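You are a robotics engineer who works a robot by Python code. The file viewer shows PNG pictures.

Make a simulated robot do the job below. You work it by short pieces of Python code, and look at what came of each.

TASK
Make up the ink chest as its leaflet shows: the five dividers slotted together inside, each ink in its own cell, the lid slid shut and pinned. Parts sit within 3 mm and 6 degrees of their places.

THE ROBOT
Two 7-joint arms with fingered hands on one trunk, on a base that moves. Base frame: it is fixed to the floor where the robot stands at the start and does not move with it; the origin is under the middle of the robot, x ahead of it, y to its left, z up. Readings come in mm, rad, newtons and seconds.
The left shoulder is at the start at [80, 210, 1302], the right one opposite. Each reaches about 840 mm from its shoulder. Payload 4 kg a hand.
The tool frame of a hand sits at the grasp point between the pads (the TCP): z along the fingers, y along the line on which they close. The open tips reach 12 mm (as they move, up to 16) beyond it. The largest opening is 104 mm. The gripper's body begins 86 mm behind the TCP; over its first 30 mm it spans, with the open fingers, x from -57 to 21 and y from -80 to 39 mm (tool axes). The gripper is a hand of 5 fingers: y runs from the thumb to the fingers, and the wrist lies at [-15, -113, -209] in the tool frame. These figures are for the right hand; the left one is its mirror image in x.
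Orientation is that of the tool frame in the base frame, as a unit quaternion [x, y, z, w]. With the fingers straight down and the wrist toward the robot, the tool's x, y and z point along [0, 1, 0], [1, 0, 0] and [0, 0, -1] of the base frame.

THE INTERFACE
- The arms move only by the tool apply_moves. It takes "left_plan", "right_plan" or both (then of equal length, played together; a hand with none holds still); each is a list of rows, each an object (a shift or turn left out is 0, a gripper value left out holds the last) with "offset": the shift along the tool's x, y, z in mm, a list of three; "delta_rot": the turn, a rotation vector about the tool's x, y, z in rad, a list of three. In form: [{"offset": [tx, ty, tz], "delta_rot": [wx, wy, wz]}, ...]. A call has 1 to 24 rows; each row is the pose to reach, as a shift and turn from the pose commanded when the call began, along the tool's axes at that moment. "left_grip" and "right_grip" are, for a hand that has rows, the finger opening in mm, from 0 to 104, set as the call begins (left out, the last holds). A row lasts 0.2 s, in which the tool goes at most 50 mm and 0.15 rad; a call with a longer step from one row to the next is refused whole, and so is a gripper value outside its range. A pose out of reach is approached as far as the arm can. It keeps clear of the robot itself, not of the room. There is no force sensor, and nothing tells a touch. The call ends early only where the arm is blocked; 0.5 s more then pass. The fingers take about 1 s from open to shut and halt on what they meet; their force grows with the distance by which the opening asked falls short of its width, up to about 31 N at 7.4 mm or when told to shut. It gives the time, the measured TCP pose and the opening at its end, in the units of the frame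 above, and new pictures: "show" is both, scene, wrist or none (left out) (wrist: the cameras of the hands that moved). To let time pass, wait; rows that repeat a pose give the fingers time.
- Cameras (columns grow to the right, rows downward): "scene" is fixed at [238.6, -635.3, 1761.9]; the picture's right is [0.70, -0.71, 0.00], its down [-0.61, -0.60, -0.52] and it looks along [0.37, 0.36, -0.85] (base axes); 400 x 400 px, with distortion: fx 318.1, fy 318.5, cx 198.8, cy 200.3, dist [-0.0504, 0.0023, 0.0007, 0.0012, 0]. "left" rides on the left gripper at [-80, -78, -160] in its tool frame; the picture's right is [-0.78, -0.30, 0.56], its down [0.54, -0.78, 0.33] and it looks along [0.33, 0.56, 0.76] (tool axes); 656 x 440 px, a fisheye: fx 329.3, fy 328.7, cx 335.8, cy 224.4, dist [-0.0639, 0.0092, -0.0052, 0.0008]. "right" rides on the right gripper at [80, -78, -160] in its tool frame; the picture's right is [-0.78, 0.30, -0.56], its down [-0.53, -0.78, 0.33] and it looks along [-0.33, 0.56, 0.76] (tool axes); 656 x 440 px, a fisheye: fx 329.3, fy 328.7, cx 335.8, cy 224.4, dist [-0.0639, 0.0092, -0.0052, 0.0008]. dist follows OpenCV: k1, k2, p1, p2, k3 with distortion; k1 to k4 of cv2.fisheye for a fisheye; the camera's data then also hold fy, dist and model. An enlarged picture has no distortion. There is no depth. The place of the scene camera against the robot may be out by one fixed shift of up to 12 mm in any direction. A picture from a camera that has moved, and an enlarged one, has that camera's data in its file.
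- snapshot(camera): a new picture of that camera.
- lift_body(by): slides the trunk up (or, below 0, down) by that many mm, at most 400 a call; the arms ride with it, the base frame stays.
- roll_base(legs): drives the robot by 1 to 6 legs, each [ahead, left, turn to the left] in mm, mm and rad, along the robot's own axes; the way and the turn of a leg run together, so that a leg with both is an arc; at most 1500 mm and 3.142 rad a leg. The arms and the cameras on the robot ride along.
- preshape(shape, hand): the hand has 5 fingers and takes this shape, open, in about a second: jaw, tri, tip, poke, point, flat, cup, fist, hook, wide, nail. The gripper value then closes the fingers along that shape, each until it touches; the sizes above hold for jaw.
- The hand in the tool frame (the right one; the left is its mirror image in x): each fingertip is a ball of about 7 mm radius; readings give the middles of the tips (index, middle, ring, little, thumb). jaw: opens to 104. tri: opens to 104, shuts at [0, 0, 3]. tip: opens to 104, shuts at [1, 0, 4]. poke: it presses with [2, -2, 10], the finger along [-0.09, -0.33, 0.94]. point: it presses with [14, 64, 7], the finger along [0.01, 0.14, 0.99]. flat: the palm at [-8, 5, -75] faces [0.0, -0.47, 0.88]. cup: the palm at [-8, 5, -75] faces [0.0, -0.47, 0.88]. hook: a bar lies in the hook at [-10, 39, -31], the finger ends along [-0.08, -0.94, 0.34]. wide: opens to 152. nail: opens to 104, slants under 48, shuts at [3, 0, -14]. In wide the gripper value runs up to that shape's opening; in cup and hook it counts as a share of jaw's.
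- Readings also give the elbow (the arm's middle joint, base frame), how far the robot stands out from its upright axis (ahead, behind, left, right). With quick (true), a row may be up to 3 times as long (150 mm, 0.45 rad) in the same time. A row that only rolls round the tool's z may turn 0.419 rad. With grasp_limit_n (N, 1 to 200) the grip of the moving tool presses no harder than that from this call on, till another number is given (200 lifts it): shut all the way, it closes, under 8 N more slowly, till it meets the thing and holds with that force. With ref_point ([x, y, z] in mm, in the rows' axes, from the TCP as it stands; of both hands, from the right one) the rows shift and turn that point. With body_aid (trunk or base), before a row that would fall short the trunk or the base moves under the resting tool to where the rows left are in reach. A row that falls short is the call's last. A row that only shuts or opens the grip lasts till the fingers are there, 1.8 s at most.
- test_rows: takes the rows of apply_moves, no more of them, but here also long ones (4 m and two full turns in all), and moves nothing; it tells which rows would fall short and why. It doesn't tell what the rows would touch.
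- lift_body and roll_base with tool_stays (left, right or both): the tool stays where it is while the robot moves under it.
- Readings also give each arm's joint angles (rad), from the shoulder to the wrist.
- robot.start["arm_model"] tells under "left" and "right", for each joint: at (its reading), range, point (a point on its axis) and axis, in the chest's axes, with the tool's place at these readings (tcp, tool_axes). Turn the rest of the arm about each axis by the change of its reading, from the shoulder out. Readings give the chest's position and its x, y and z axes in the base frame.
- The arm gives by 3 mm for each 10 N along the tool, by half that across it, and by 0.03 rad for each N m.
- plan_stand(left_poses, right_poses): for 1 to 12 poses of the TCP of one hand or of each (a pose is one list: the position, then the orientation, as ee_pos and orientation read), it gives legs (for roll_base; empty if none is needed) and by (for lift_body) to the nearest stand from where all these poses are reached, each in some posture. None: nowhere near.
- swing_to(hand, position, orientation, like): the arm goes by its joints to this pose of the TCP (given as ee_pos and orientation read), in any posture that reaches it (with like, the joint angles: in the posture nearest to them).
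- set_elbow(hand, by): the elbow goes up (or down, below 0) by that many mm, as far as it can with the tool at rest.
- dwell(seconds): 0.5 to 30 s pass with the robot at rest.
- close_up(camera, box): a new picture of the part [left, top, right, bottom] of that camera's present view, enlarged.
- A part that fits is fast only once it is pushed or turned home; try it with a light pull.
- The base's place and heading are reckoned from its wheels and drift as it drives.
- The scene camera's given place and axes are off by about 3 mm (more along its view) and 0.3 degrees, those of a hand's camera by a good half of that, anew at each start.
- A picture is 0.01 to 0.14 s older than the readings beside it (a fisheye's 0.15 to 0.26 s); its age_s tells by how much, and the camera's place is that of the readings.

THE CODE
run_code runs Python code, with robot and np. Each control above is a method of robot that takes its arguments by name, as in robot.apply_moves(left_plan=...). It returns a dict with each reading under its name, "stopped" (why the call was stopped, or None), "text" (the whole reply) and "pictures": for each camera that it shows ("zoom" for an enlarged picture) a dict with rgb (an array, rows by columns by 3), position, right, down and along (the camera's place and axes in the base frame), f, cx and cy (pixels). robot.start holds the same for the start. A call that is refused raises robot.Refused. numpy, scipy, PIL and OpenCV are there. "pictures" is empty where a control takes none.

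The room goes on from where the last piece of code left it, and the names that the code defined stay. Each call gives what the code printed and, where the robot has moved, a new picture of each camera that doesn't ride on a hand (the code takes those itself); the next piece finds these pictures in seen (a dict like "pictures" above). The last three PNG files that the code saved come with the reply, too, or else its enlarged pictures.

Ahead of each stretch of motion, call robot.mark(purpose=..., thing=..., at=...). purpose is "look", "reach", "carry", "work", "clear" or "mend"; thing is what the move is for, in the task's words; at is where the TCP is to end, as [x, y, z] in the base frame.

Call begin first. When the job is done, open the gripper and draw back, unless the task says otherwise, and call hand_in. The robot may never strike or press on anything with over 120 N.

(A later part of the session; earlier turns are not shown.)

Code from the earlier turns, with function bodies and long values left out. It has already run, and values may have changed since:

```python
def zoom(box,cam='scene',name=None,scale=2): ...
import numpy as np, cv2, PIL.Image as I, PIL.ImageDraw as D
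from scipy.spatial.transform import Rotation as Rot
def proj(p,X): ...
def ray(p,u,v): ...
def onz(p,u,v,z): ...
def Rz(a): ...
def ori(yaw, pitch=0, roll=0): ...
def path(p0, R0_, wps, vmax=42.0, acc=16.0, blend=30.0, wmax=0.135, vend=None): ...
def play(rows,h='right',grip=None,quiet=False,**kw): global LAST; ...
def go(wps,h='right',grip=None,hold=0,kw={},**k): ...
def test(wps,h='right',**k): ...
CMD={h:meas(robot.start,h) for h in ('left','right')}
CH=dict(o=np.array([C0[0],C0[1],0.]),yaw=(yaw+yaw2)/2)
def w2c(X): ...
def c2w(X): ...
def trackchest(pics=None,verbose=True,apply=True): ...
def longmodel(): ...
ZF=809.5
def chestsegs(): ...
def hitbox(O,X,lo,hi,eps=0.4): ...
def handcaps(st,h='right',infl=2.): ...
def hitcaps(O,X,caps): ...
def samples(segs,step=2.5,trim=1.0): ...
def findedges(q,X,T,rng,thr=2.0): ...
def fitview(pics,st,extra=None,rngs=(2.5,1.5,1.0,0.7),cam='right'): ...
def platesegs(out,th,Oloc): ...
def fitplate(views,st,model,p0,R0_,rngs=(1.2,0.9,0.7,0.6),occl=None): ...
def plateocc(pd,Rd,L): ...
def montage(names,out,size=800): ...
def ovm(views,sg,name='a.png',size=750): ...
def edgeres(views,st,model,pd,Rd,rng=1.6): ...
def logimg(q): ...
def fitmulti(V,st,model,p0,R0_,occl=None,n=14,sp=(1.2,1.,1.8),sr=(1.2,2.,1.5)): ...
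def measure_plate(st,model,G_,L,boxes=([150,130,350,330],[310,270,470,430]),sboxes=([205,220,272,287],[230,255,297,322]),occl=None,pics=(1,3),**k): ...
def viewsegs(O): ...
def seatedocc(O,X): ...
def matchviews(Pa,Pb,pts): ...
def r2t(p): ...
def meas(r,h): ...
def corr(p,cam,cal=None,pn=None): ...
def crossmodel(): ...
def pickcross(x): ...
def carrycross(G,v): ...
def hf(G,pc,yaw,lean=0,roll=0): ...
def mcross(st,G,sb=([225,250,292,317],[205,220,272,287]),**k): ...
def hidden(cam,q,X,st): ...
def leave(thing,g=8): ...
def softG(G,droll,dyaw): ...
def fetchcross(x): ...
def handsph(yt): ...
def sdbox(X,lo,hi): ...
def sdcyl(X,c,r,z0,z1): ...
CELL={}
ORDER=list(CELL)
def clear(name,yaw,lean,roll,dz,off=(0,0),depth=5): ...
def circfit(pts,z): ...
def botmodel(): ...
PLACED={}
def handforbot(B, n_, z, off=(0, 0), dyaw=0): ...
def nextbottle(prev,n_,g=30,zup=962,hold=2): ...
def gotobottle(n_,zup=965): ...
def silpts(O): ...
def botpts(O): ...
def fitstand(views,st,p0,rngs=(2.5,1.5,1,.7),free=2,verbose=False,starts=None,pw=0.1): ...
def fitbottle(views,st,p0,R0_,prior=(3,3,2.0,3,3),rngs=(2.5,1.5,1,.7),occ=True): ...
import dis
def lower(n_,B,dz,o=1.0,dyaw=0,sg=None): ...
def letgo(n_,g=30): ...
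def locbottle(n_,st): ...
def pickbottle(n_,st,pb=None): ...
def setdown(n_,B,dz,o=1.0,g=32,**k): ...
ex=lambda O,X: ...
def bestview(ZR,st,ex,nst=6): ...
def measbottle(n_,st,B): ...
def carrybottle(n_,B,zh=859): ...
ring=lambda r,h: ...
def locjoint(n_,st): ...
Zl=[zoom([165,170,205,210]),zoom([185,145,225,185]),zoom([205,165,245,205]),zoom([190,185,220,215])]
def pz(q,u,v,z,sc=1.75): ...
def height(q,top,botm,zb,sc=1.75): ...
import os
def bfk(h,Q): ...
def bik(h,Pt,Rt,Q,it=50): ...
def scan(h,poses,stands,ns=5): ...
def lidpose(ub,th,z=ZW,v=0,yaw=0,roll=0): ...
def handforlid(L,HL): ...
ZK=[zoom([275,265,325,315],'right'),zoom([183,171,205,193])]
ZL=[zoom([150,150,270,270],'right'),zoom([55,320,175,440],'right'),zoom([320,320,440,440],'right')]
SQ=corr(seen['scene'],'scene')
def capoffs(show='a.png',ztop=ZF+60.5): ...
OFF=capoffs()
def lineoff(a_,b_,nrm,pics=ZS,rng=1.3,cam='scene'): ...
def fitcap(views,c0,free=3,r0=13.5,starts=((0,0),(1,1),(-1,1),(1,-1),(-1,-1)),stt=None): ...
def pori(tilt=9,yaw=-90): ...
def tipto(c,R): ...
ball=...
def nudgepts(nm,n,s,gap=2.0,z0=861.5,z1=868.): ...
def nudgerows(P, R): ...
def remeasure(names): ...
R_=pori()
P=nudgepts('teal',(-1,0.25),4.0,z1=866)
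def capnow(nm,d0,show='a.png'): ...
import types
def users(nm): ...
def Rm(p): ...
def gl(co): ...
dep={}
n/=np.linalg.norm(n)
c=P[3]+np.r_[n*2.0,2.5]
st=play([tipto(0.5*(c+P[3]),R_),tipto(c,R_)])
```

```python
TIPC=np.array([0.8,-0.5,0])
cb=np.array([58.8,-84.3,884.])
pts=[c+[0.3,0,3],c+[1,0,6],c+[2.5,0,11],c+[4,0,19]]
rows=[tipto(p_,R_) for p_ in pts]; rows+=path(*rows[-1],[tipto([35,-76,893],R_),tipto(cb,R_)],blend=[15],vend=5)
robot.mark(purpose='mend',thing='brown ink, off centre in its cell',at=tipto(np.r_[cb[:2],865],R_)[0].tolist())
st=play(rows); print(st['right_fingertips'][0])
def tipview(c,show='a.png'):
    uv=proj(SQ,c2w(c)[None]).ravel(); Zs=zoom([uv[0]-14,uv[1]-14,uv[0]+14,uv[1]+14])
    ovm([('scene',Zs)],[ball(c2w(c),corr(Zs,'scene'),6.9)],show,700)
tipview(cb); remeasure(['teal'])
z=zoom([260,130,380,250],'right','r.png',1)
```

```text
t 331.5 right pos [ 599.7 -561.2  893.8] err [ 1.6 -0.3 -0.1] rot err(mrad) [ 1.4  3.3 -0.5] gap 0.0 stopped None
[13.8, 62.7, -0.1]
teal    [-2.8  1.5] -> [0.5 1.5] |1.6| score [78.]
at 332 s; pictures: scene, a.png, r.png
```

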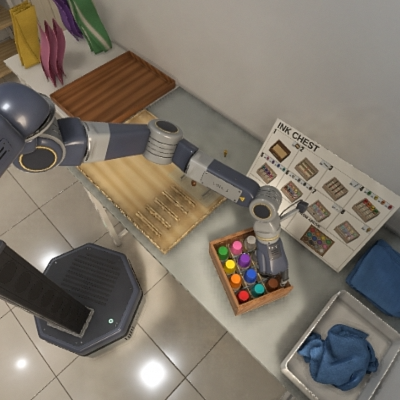

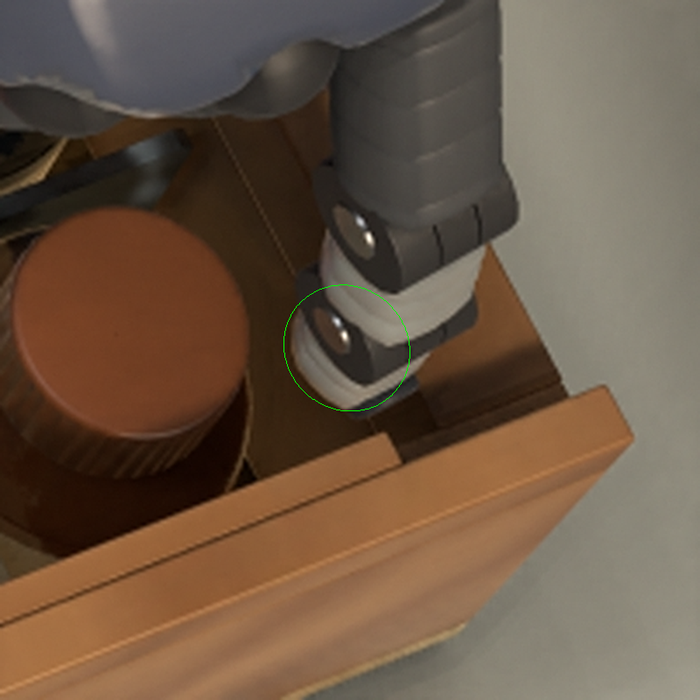

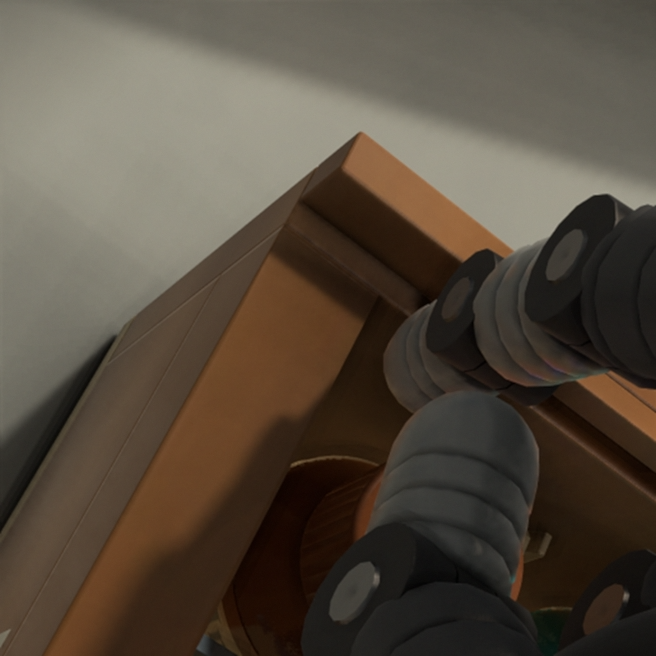

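```python
TIPC=np.array([1.7,-0.5,0])
a0=np.array([58.6,-84.2,865.]); a1=np.array([53.8,-81.3,869.5])
pts=[np.r_[a0[:2],877],np.r_[a0[:2],869],a0,a0+(a1-a0)*[.25,.25,0],a0+(a1-a0)*[.5,.5,.33],a0+(a1-a0)*[.75,.75,.67],a1]
st=play([tipto(p_,R_) for p_ in pts]); print(st['right_fingertips'][0])
capnow('brown',np.array([-6.0,3.5])); trackchest(apply=False)
```

```text
t 333.2 right pos [ 595.1 -555.1  877.8] err [ 1.1  0.6 -1.6] rot err(mrad) [1.  1.2 1.3] gap 0.0 stopped None
[13.8, 62.7, -0.1]
brown top at [-4.9  5.1] [72.]
chest [566.62, -522.95, -24.63] moved [0. 0.] -0.0 n 8 rms 0.09
at 333 s; pictures: scene, a.png
```

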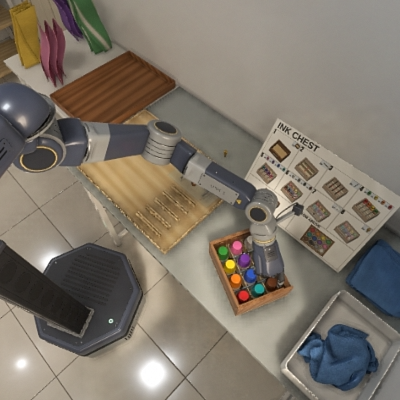

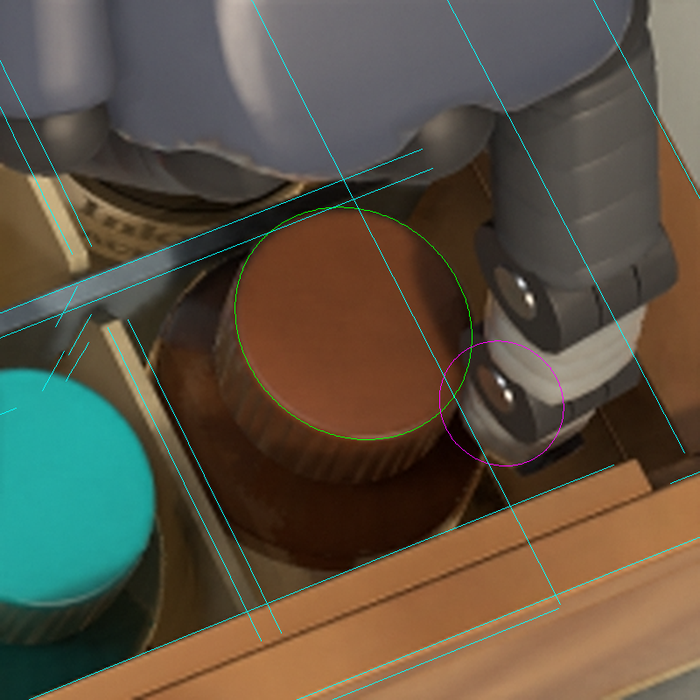

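```python
a2=a1+[-2.4,0.5,1.8]
st=play([tipto(0.5*(a1+a2),R_),tipto(a2,R_)]); print(st['right_fingertips'][0])
d=capnow('brown',np.array([-6.5,5.8])); trackchest(apply=False)
```

```text
t 333.9 right pos [ 592.4 -555.   879.6] err [ 0.3 -0.7 -1.6] rot err(mrad) [1.  1.2 1.3] gap 96.0 stopped None
[14.1, 62.2, -0.3]
brown top at [-6.6  7. ] [69.]
chest [566.62, -522.94, -24.63] moved [0. 0.] -0.0 n 8 rms 0.09
at 334 s; pictures: scene, a.png
```

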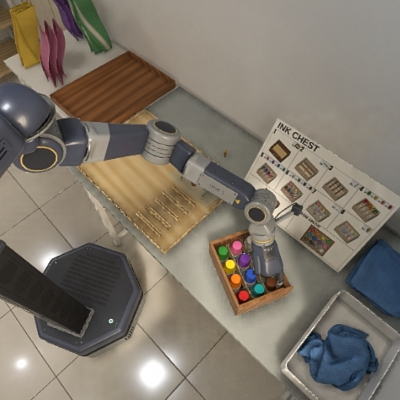

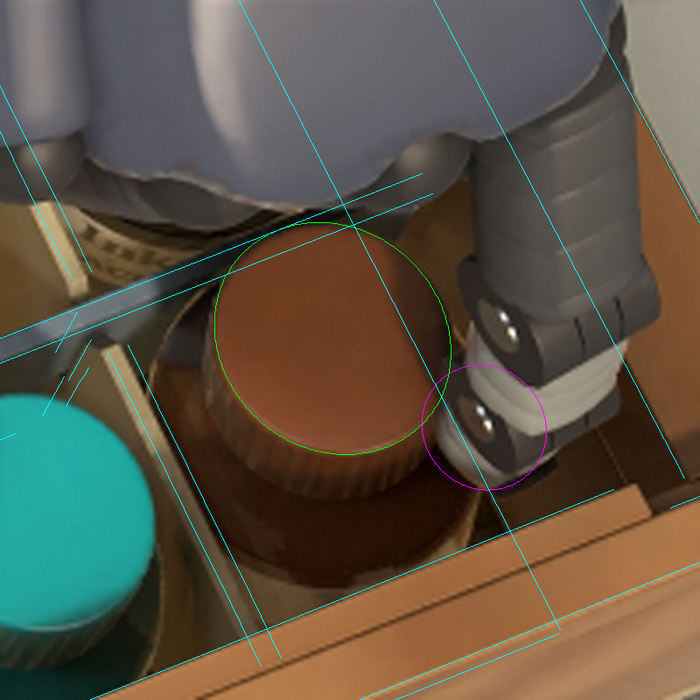

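```python
def outpts(c,n):
    n=np.r_[np.array(n,float)/np.linalg.norm(n),0]; return [c-n*0.3+[0,0,3],c-n*1+[0,0,6],c-n*2.5+[0,0,11],c-n*3.5+[0,0,18]]
rows=[tipto(p_,R_) for p_ in outpts(a2,(-0.75,0.6))]
TIPC=np.array([0.9,-0.5,0]); P=nudgepts('orange',(-0.1,1),3.4,z1=867.5)
rows+=path(*rows[-1],[tipto([30,-72,898],R_),tipto([-45,-46,898],R_),tipto(P[0],R_)],blend=[15,12],vend=8)
rows+=nudgerows(P,R_)[:7]; print(len(rows))
robot.mark(purpose='mend',thing='orange ink, off centre in its cell',at=rows[-1][0].tolist())
st=play(rows); print(st['right_fingertips'][0])
d=capnow('orange',np.array([-1.3,6.3])); remeasure(['brown']); trackchest(apply=False)
```

```text
17
t 337.7 right pos [ 518.2 -473.   875.3] err [-0.3 -0.2 -2.1] rot err(mrad) [ 1.   1.5 -2.6] gap 96.0 stopped None
[14.1, 62.2, -0.3]
orange top at [-1.8  7.5] [39.]
brown   [-3.1  1.6] -> [-0.7  0.6] |0.9| score [83.]
chest [566.58, -522.94, -24.63] moved [-0.  0.] -0.01 n 10 rms 0.11
at 338 s; pictures: scene, a.png
```

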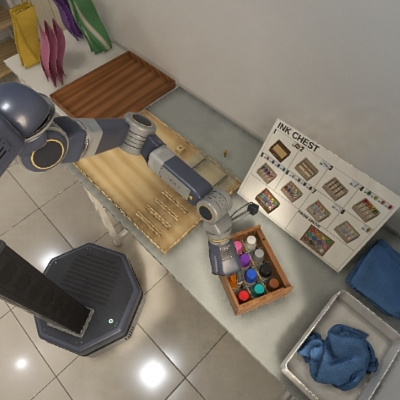

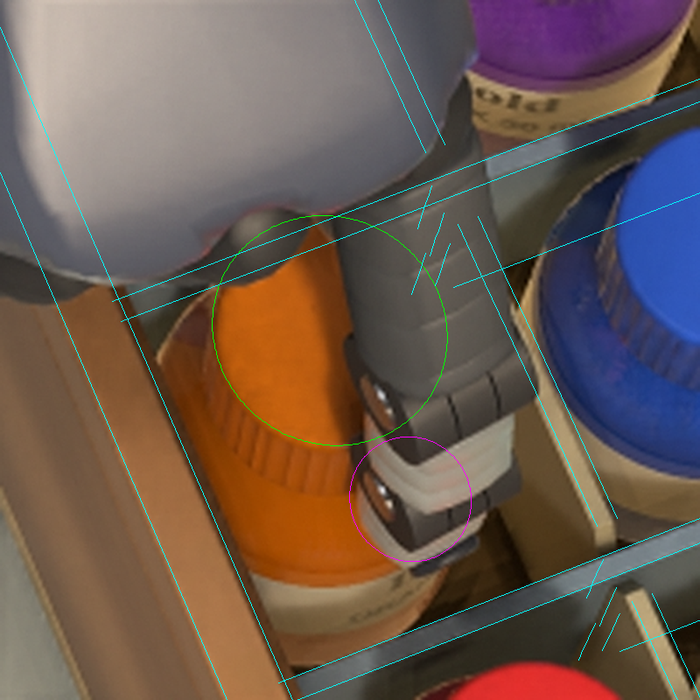

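```python
rows=[tipto(p_,R_) for p_ in outpts(P[3],(-0.1,1))]
TIPC=np.array([1.1,-0.4,0]); P=nudgepts('purple',(0.15,1),4.2,z1=868)
rows+=path(*rows[-1],[tipto([-30,-25,893],R_),tipto(P[0],R_)],blend=[15],vend=8)
rows+=nudgerows(P,R_)[:7]; print(len(rows))
robot.mark(purpose='mend',thing='purple ink, off centre in its cell',at=rows[-1][0].tolist())
st=play(rows); d=capnow('purple',np.array([2.4,7.0]),'b.png'); remeasure(['orange'])
rows=[tipto(p_,R_) for p_ in outpts(P[3],(0.15,1))]
TIPC=np.array([1.5,-0.5,0]); P=nudgepts('pink',(-1,0.05),4.1,gap=2.8,z0=863.5,z1=869)
rows+=path(*rows[-1],[tipto([8,40,893],R_),tipto(P[0],R_)],blend=[15],vend=8)
rows+=nudgerows(P,R_)[:7]; print(len(rows))
robot.mark(purpose='mend',thing='pink ink, off centre in its cell',at=rows[-1][0].tolist())
st=play(rows); print(st['right_fingertips'][0])
d=capnow('pink',np.array([-6.8,0.8])); remeasure(['purple']); trackchest(apply=False)
```

```text
15
t 341.3 right pos [ 581.  -448.6  877.2] err [ 0.2  0.4 -0.7] rot err(mrad) [ 1.   1.5 -2.6] gap 96.0 stopped None
purple top at [1.7 5.9] [33.]
orange  [-1.3  3.8] -> [-1.3  3.5] |3.8| score [81.]
15
t 344.8 right pos [ 619.1 -398.   877.2] err [ 0.4  0.8 -1.7] rot err(mrad) [ 0.5 -0.8  1.1] gap 0.0 stopped None
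[14.7, 63.0, -1.2]
pink top at [-7.9 -0.1] [61.]
purple  [1.9 2.6] -> [1.6 1.9] |2.5| score [79.]
chest [566.63, -522.96, -24.64] moved [0. 0.] -0.02 n 12 rms 0.11
at 345 s; pictures: scene, b.png, a.png
```

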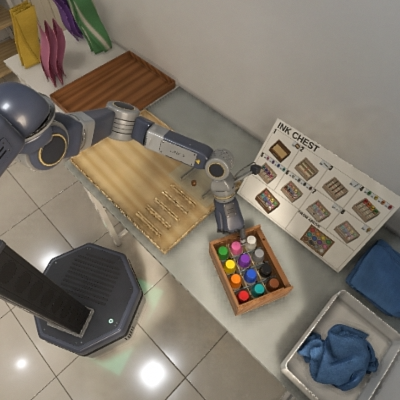

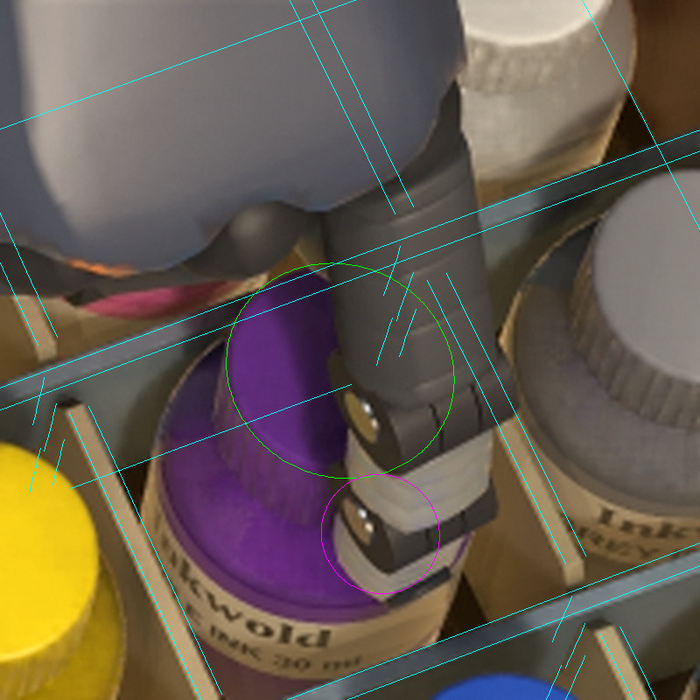

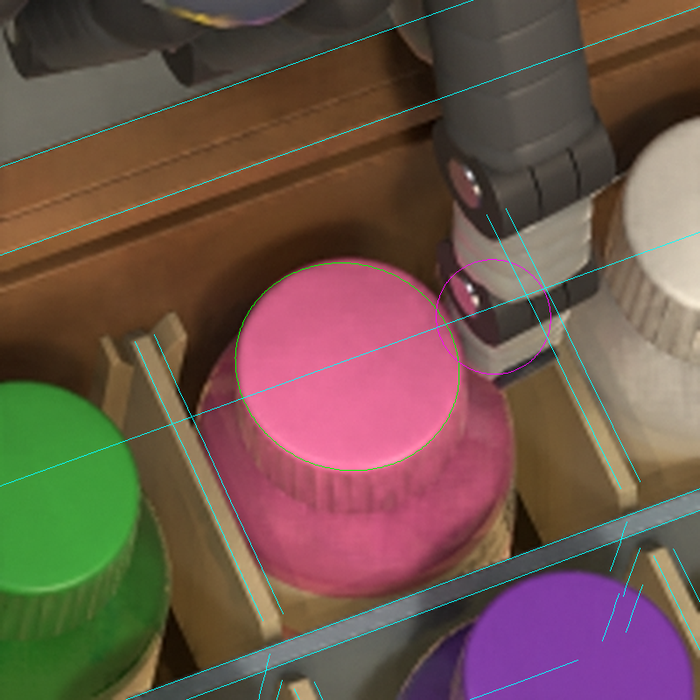

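```python
rows=[tipto(p_,R_) for p_ in outpts(P[3],(-1,0.05))]
TIPC=np.array([1.7,-0.5,0]); a0=np.array([58.8,59.4,865.]); a1=np.array([52.0,62.4,871.])
rows+=path(*rows[-1],[tipto([35,64,893],R_),tipto(np.r_[a0[:2],884],R_)],blend=[15],vend=8)
pts=[np.r_[a0[:2],877],np.r_[a0[:2],869],a0]+[a0+(a1-a0)*np.array(f_) for f_ in ([.2,.2,0],[.4,.4,.25],[.6,.6,.5],[.8,.8,.75],[1,1,1])]
rows+=[tipto(p_,R_) for p_ in pts]; print(len(rows))
robot.mark(purpose='mend',thing='white ink, off centre in its cell',at=rows[-1][0].tolist())
st=play(rows); print(st['right_fingertips'][0])
d=capnow('white',np.array([-6.5,6.0])); remeasure(['pink']); trackchest(apply=False)
```

```text
16
t 348.3 right pos [ 653.4 -424.4  881.3] err [ 1.1 -0.   0.4] rot err(mrad) [ 0.5 -0.8  1.1] gap 0.0 stopped None
[14.1, 62.7, -0.7]
white top at [-6.7  4.9] [62.]
pink    [-3.   0.5] -> [ 0.6 -0.5] |0.8| score [76.]
chest [566.6, -522.93, -24.62] moved [-0.  0.] 0.0 n 9 rms 0.08
at 348 s; pictures: scene, a.png
```

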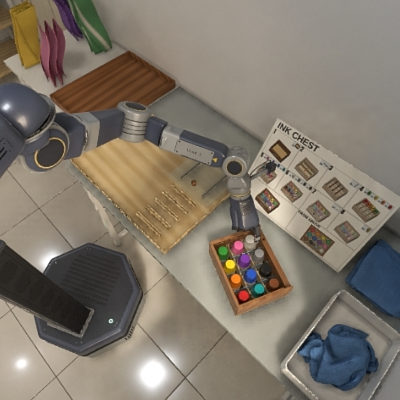

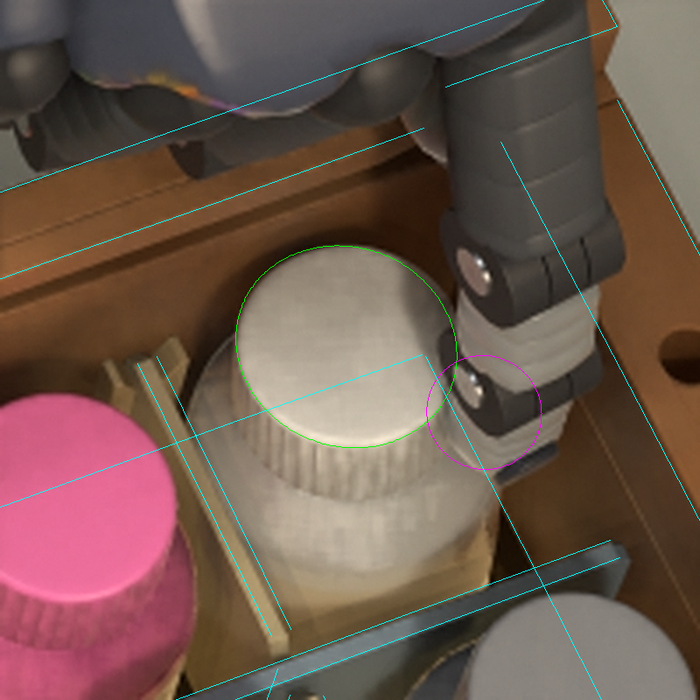

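```python
rows=[tipto(p_,R_) for p_ in outpts(a1,(-0.75,0.6))]
TIPC=np.array([1.5,-0.6,0]); P=nudgepts('purple',(0.3,1),5.8,z1=869.5)
rows+=path(*rows[-1],[tipto([30,35,894],R_),tipto(P[0],R_)],blend=[15],vend=8)
rows+=nudgerows(P,R_)[:7]; print(len(rows))
robot.mark(purpose='mend',thing='purple ink, off centre in its cell',at=rows[-1][0].tolist())
st=play(rows); d=capnow('purple',np.array([2.8,7.2]),'b.png'); remeasure(['white'])
rows=[tipto(p_,R_) for p_ in outpts(P[3],(0.3,1))]
TIPC=np.array([1.2,-0.5,0]); P=nudgepts('orange',(-0.1,1),5.7,z1=869.5)
rows+=path(*rows[-1],[tipto([-30,-22,893],R_),tipto(P[0],R_)],blend=[15],vend=8)
rows+=nudgerows(P,R_)[:7]; print(len(rows))
robot.mark(purpose='mend',thing='orange ink, off centre in its cell',at=rows[-1][0].tolist())
st=play(rows); print(st['right_fingertips'][0])
d=capnow('orange',np.array([-2,9.5])); trackchest(apply=False)
```

```text
16
t 351.9 right pos [ 578.8 -448.3  876.8] err [-0.4 -1.8 -2.6] rot err(mrad) [ 3.4  2.9 -0.5] gap 96.0 stopped None
purple top at [2.4 6.2] [37.]
white   [-2.8  1.4] -> [-0.2 -0.2] |0.3| score [68.]
15
t 355.2 right pos [ 519.7 -470.6  878.2] err [ 0.8  0.1 -1.2] rot err(mrad) [ 3.4  2.9 -0.5] gap 96.0 stopped None
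[14.1, 62.7, -0.7]
orange top at [-1.9  8.8] [35.]
chest [566.57, -522.94, -24.63] moved [-0. -0.] -0.0 n 10 rms 0.11
at 355 s; pictures: scene, b.png, a.png
```

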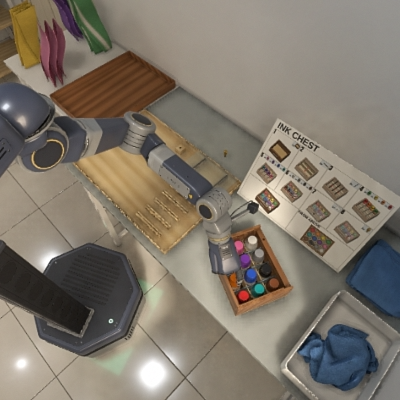

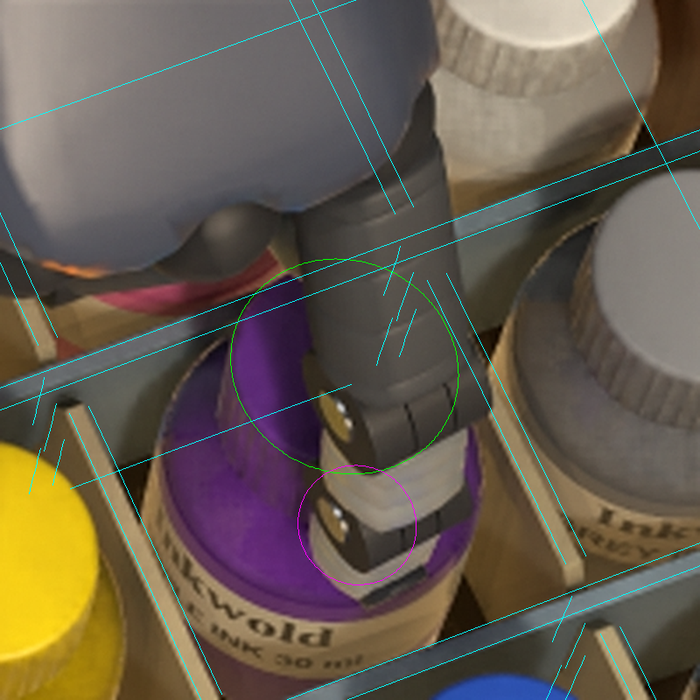

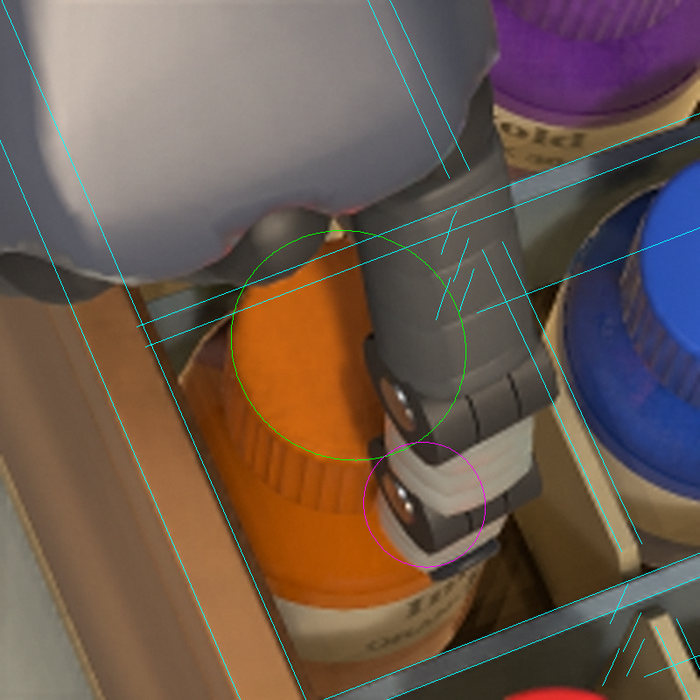

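```python
def tiltfit(nm,dtop,show='a.png'):
    top=c2w(np.r_[CELL[nm]+dtop,ZF+62.5]); uv=proj(SQ,(top-[0,0,25])[None]).ravel(); z=zoom([uv[0]-13,uv[1]-13,uv[0]+13,uv[1]+13])
    zr=zoom([250,170,370,290],'right'); res_=[]
    for bv in (0,1.5,3):
        base=c2w(np.r_[CELL[nm]+[dtop[0]*0.7,bv],ZF+2]); ax=top-base; ax/=np.linalg.norm(ax); Rb=Rot.from_rotvec(np.cross([0,0,1],ax))
        pb_,Rb=fitbottle([('scene',z)],st,top-ax*60.5,Rb,prior=(1,1,0.5,2,2),rngs=(1.2,.8,.6)); print(w2c(pb_)-np.r_[CELL[nm],ZF],Rz(-CH['yaw']).apply(Rb.apply([0,0,1]))[:2]*57.3); res_.append((pb_,Rb))
    pb_,Rb=res_[1]; ovm([('scene',z),('right',zr)],[pb_+Rb.apply(m_) for m_ in botmodel()],show,700)
PL_=dict(PLACED); PLACED.clear(); tiltfit('orange',d); PLACED.update(PL_)
```

```text
bottle fit [-0.4  0.1 -0.1  2.4 -0.2] score 57 of 78 [57, 56, 56, 55, 55, 54]
[-2.6  2.2  2.3] [0.3 6. ]
bottle fit [-0.4 -0.  -0.1  1.2  0.4] score 57 of 77 [57, 56, 55, 55, 55, 55]
[-2.5  2.2  2.3] [0.3 6. ]
bottle fit [-0.5 -0.3 -0.1  0.3  1.1] score 55 of 75 [55, 55, 55, 55, 55, 55]
[-2.7  2.4  2.2] [0.5 5.7]
at 355 s; pictures: a.png
```

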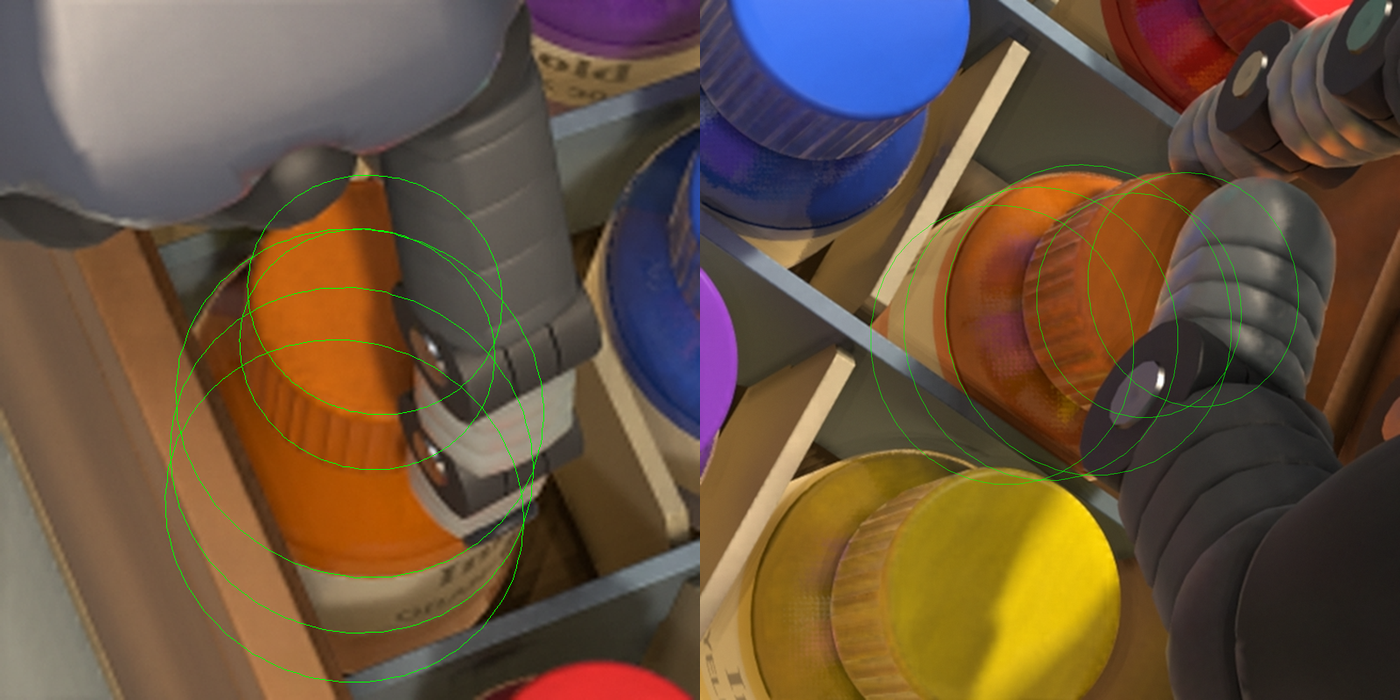

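```python
c=P[3]+[2.8,2.2,2.0]
st=play([tipto(P[3]+(c-P[3])*f_,R_) for f_ in (0.5,1)]); print(st['right_fingertips'][0])
d=capnow('orange',np.array([-0.5,10.5]),'b.png'); trackchest(apply=False)
PL_=dict(PLACED); PLACED.clear(); tiltfit('orange',d); PLACED.update(PL_)
```

```text
t 356.0 right pos [ 523.7 -471.2  880.6] err [ 1.4 -1.3 -0.8] rot err(mrad) [ 3.4  2.9 -0.5] gap 96.0 stopped None
[14.1, 62.7, -0.7]
orange top at [ 0.2 10.6] [41.]
chest [566.58, -522.94, -24.63] moved [-0. -0.] -0.01 n 10 rms 0.11
bottle fit [-0.5 -0.3 -0.1  0.9  0.3] score 62 of 88 [62, 62, 62, 61, 61, 61]
[-0.8  0.2  2.7] [0.7 9.2]
bottle fit [-0.5 -0.5 -0.1 -0.3  0.9] score 62 of 86 [62, 61, 61, 60, 60, 60]
[-0.7  0.3  2.7] [0.7 9.1]
bottle fit [-0.6 -0.6 -0.1 -1.6  1.5] score 59 of 85 [59, 59, 58, 57, 57, 56]
[-0.7  0.3  2.7] [0.7 9.1]
at 356 s; pictures: scene, b.png, a.png
```

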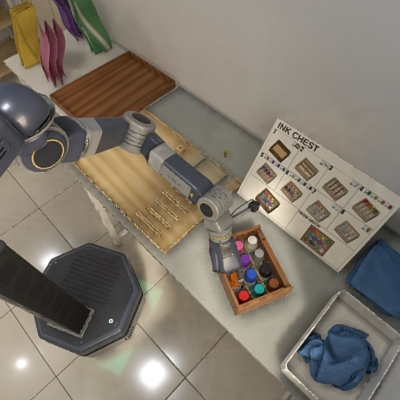

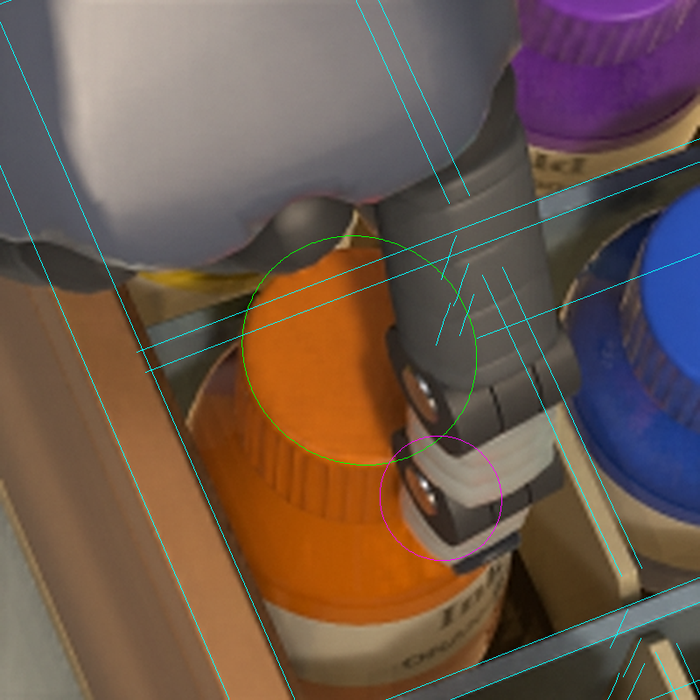

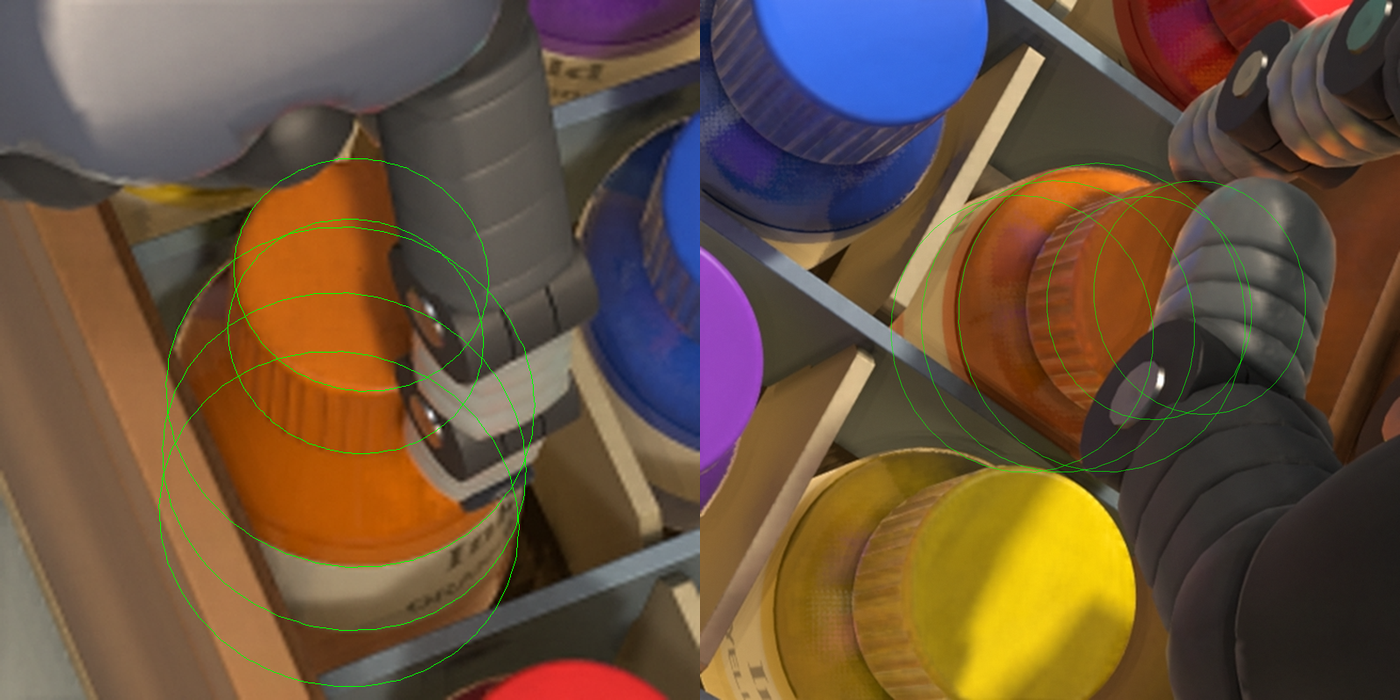

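```python
pts=[c+[0,-3,0],c+[0,-6,0.5],c+[0,-8.5,3],c+[0,-10,10],c+[2,-8,22]]
st=play([tipto(p_,R_) for p_ in pts])
ZR=[zoom([100,70,400,370],'right')]
ex=lambda O,X: hitcaps(O,X,[(c2w(np.r_[c_,825]),c2w(np.r_[c_,857]),22) for c_ in PLACED.values()])
bestview(ZR,st,ex,5); sg=[]
for nm in ORDER:
    a1,s1=fitcap([('right',ZR[0])],c2w(np.r_[CELL[nm],ZF+60.8]),free=2,starts=[(a_,b_) for a_ in (-2,0,2) for b_ in (-2,0,2)]); d=w2c(a1)[:2]-CELL[nm]; print('%-7s'%nm,d,'|%.1f|'%np.linalg.norm(d),np.round(s1)); sg.append(a1+ring(13.5,0))
ovm([('right',ZR[0])],sg+[(c2w(s_),(0,255,255)) for s_ in viewsegs(ZR[0]['position'])],'a.png',1100)
remeasure(['orange','purple'])
```

```text
t 357.5 right pos [ 521.6 -477.6  902.5] err [ 0.8  0.4 -0.9] rot err(mrad) [ 3.4  2.9 -0.5] gap 96.0 stopped None
(922, 0.2, array([-10.5,  -1.1,  -2.9,  -0.6,   3.1,   1.4]))
(920, 0.21, array([-9.8, -0.9, -2.8, -0.6,  2.9,  1.4]))
(788, 0.29, array([10.1, 13.5, 10.1,  5.7,  0.2, -3.1]))
(703, 0.26, array([-0.2,  1.7,  3.4,  2.5,  1.6,  1.4]))
green   [-2.2 -0.3] |2.2| [64.]
yellow  [1.3 1.4] |1.9| [86.]
orange  [0.3 0.4] |0.5| [56.]
red     [-0.4  0.3] |0.5| [64.]
pink    [ 0.7 -0.1] |0.7| [80.]
purple  [1.4 1.6] |2.1| [79.]
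blue    [-1.1  1.6] |1.9| [82.]
teal    [0.6 1.8] |1.9| [77.]
white   [-0.5  0.4] |0.6| [88.]
grey    [-0.   2.2] |2.2| [86.]
black   [-0.3 -0.3] |0.5| [60.]
brown   [-0.7  1.3] |1.4| [84.]
orange  [-1.3  3.5] -> [-0.   0.2] |0.2| score [66.]
purple  [1.6 1.9] -> [1.7 1.2] |2.1| score [50.]
at 357 s; pictures: scene, a.png
```

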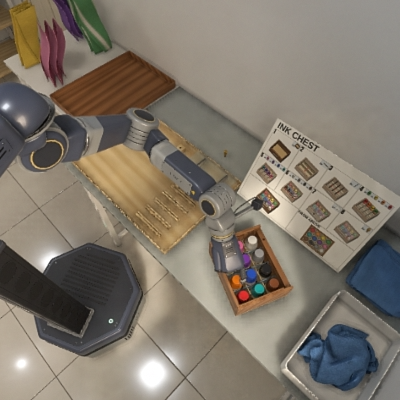

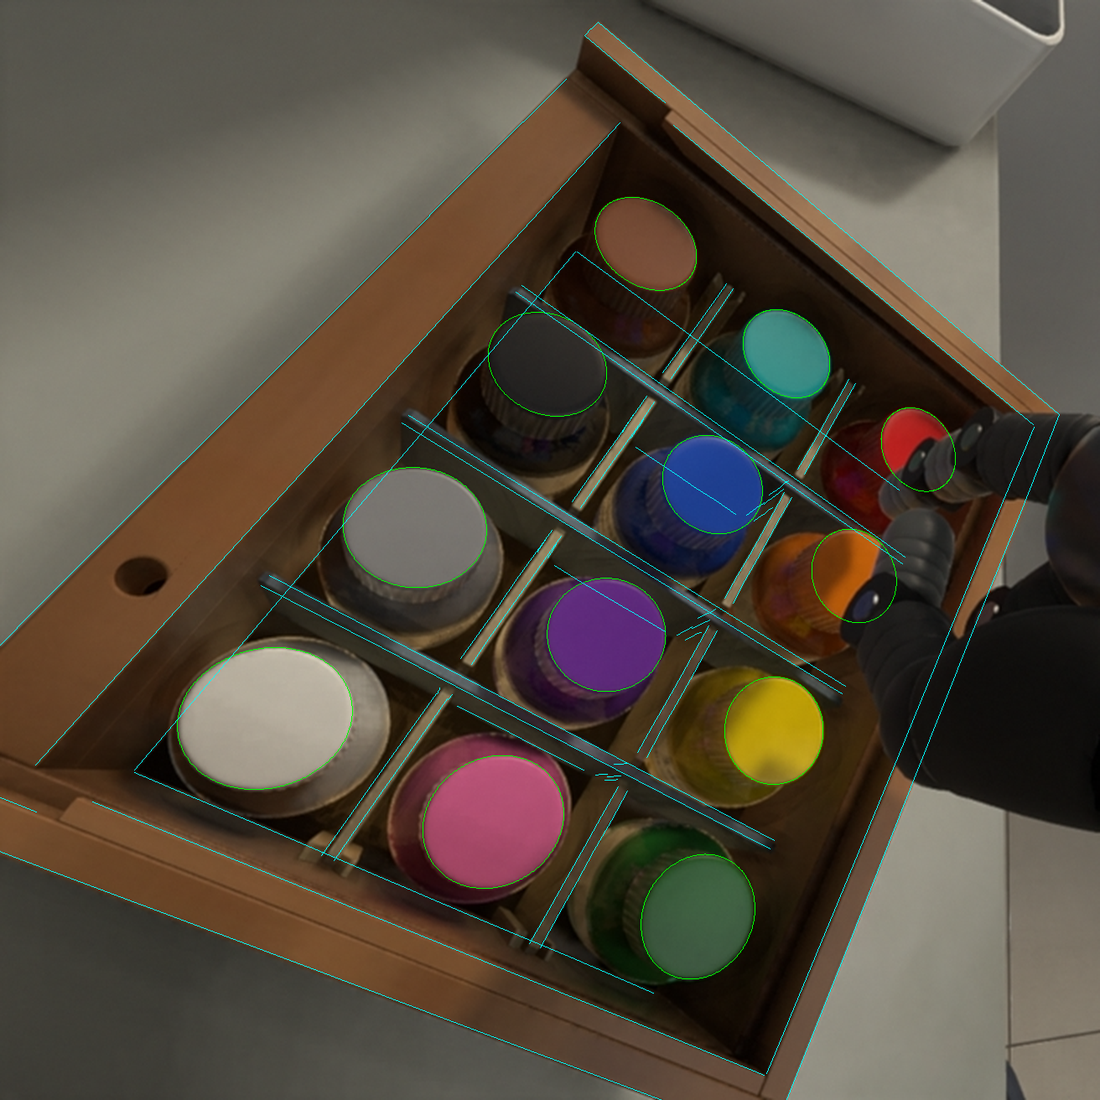

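```python
qa,qb=corr(ZK[0],'right'),corr(ZK[1],'scene')
def rays2(obs):
    A_=np.zeros((3,3));b_=np.zeros(3)
    for q_,u_,v_ in obs: d_=ray(q_,u_,v_); M=np.eye(3)-np.outer(d_,d_); A_+=M; b_+=M@q_['position']
    X=np.linalg.solve(A_,b_); return X,[float(np.linalg.norm(np.cross(X-q_['position'],ray(q_,u_,v_)))) for q_,u_,v_ in obs]
sa,sb=700/656,700/400
print('knob top',rays2([(qa,417.5/sa,340/sa),(qb,350/sb,336/sb)]))
for z_ in (840,842,844): print(z_,onz(qa,417.5/sa,340/sa,z_),onz(qb,350/sb,336/sb,z_))
ql=corr(ZL[0],'right'); print('FR corner',rays2([(ql,317,186),(corr(Zl[3],'scene'),387/1.75,525/1.75)]),'hole',rays2([(ql,515,365),(corr(Zl[3],'scene'),241/1.75,337/1.75)]))
p0,R0_=CMD['right']
w=[([p0[0],p0[1],935],R0_),([640,-280,940],ori(-150)),([678.2,-183,915],ori(-175)),([678.2,-181.8,868],ori(-180))]
t=test(w,blend=[20,40,25],wmax=0.145,vend=6).split('\n')[0]; print(t)
robot.mark(purpose='reach',thing='lid',at=[678.2,-181.8,835.5])
st=go(w,blend=[20,40,25],wmax=0.145,vend=8); print(st['right_elbow'],st['right_joint angles'])
st=robot.preshape(shape='tri',hand='right'); print(st['right_fingertips'],st['right_finger_gap'])
ZK2=[zoom([275,265,325,315],'right'),zoom([183,171,205,193])]
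im=I.new('RGB',(1400,700))
for i_,z in enumerate(ZK2): im.paste(I.fromarray(z['rgb']).resize((700,700),I.LANCZOS),(700*i_,0))
im.save('k.png'); trackchest(); OFF=capoffs('o.png'); os.remove('o.png'); os.remove('t.png')
```

```text
knob top (array([ 677.8, -183.3,  842.5]), [0.23190006652195408, 0.23190006652191883])
840 [ 676.6 -182.   840. ] [ 679.  -182.3  840. ]
842 [ 677.5 -182.8  842. ] [ 678.  -183.3  842. ]
844 [ 678.3 -183.7  844. ] [ 677.  -184.3  844. ]
FR corner (array([ 641.1, -280. ,  822.9]), [0.21652600810160744, 0.21652600810166983]) hole (array([ 649. , -242.4,  823.3]), [0.2632520319874953, 0.26325203198742125])
every row is in reach
t 360.5 right pos [ 676.8 -180.3  867.4] err [-1.4  1.5 -0.6] rot err(mrad) [4.2 1.4 2.8] gap 96.0 stopped None
[555.6, -7.8, 1177.9] [0.115, 1.14, 1.663, 0.815, -1.62, -1.78, 2.623]
[[9.1, 57.1, 4.1], [-9.2, 51.9, 4.7], [-23.7, -7.1, -56.4], [-35.7, -9.6, -63.1], [1.1, -56.0, 3.2]] 95.9
chest [566.58, -522.95, -24.63] moved [-0. -0.] 0.0 n 12 rms 0.11
green   du  -2.1 dv  -0.1  |2.1| r 13.6 score 80
yellow  du   1.1 dv   1.2  |1.6| r 13.6 score 84
orange  du   0.2 dv   0.1  |0.2| r 13.6 score 83
red     du  -0.5 dv   0.0  |0.5| r 13.5 score 81
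pink    du   0.8 dv  -0.4  |0.9| r 13.7 score 84
purple  du   1.7 dv   1.4  |2.2| r 13.6 score 79
blue    du  -0.9 dv   1.1  |1.5| r 13.6 score 78
teal    du   0.5 dv   1.5  |1.6| r 13.6 score 78
white   du  -0.1 dv  -0.1  |0.1| r 13.7 score 88
grey    du   0.2 dv   1.6  |1.6| r 13.7 score 85
black   du  -0.2 dv  -0.9  |0.9| r 13.5 score 68
brown   du  -0.6 dv   0.6  |0.8| r 13.5 score 83
at 361 s; pictures: scene, k.png
```

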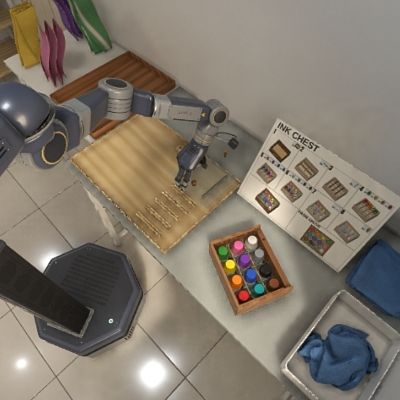

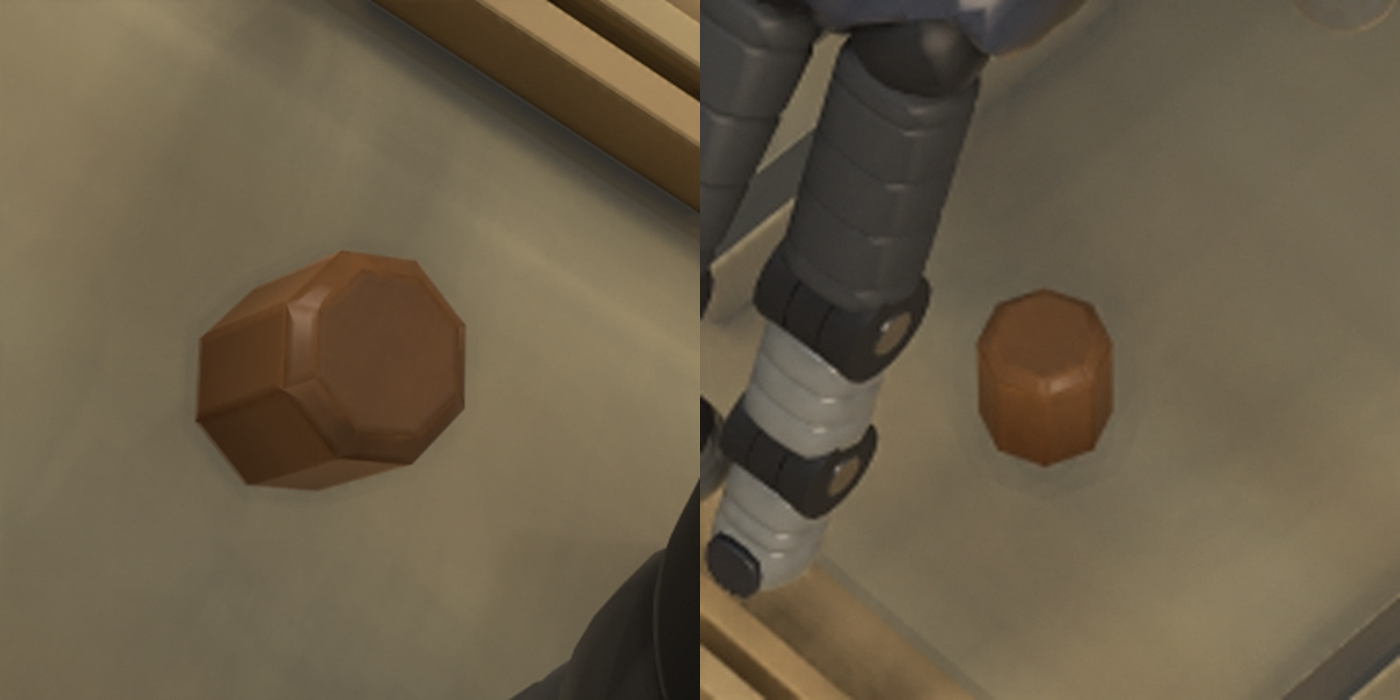

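```python
t=np.array([678.8,-183.6,835.7]); p0,R0_=CMD['right']
rows=[(np.r_[t[:2],z_],ori(-180)) for z_ in (863,854,845,839,835.7)]
r=play(rows,grip=30); print(r['right_fingertips'])
ZG=[zoom([265,240,365,340],'right'),zoom([178,166,208,196])]
st=play([CMD['right']],'right',0,grasp_limit_n=200); print(st['right_fingertips'])
ZG2=[zoom([265,240,365,340],'right'),zoom([160,140,245,225])]
im=I.new('RGB',(1400,1400))
for i_,z in enumerate(ZG+ZG2): im.paste(I.fromarray(z['rgb']).resize((700,700),I.LANCZOS),(700*(i_%2),700*(i_//2)))
im.save('k.png')
```

```text
t 363.2 right pos [ 680.8 -182.3  836.3] err [2.  1.3 0.6] rot err(mrad) [4.2 1.4 5.7] gap 26.4 stopped None
[[7.8, 15.5, 3.7], [-9.3, 18.4, 3.0], [-24.8, -7.4, -57.4], [-35.1, -8.0, -64.1], [0.7, -14.2, 1.1]]
t 363.9 right pos [ 680.5 -181.9  837.3] err [1.7 1.7 1.6] rot err(mrad) [ 4.2 -1.4  5.7] gap 13.3 stopped None
[[8.5, 13.9, 3.8], [-8.3, 14.7, 4.8], [-25.1, -7.3, -56.1], [-36.9, -8.0, -62.0], [0.0, -17.0, 4.4]]
at 364 s; pictures: scene, k.png
```

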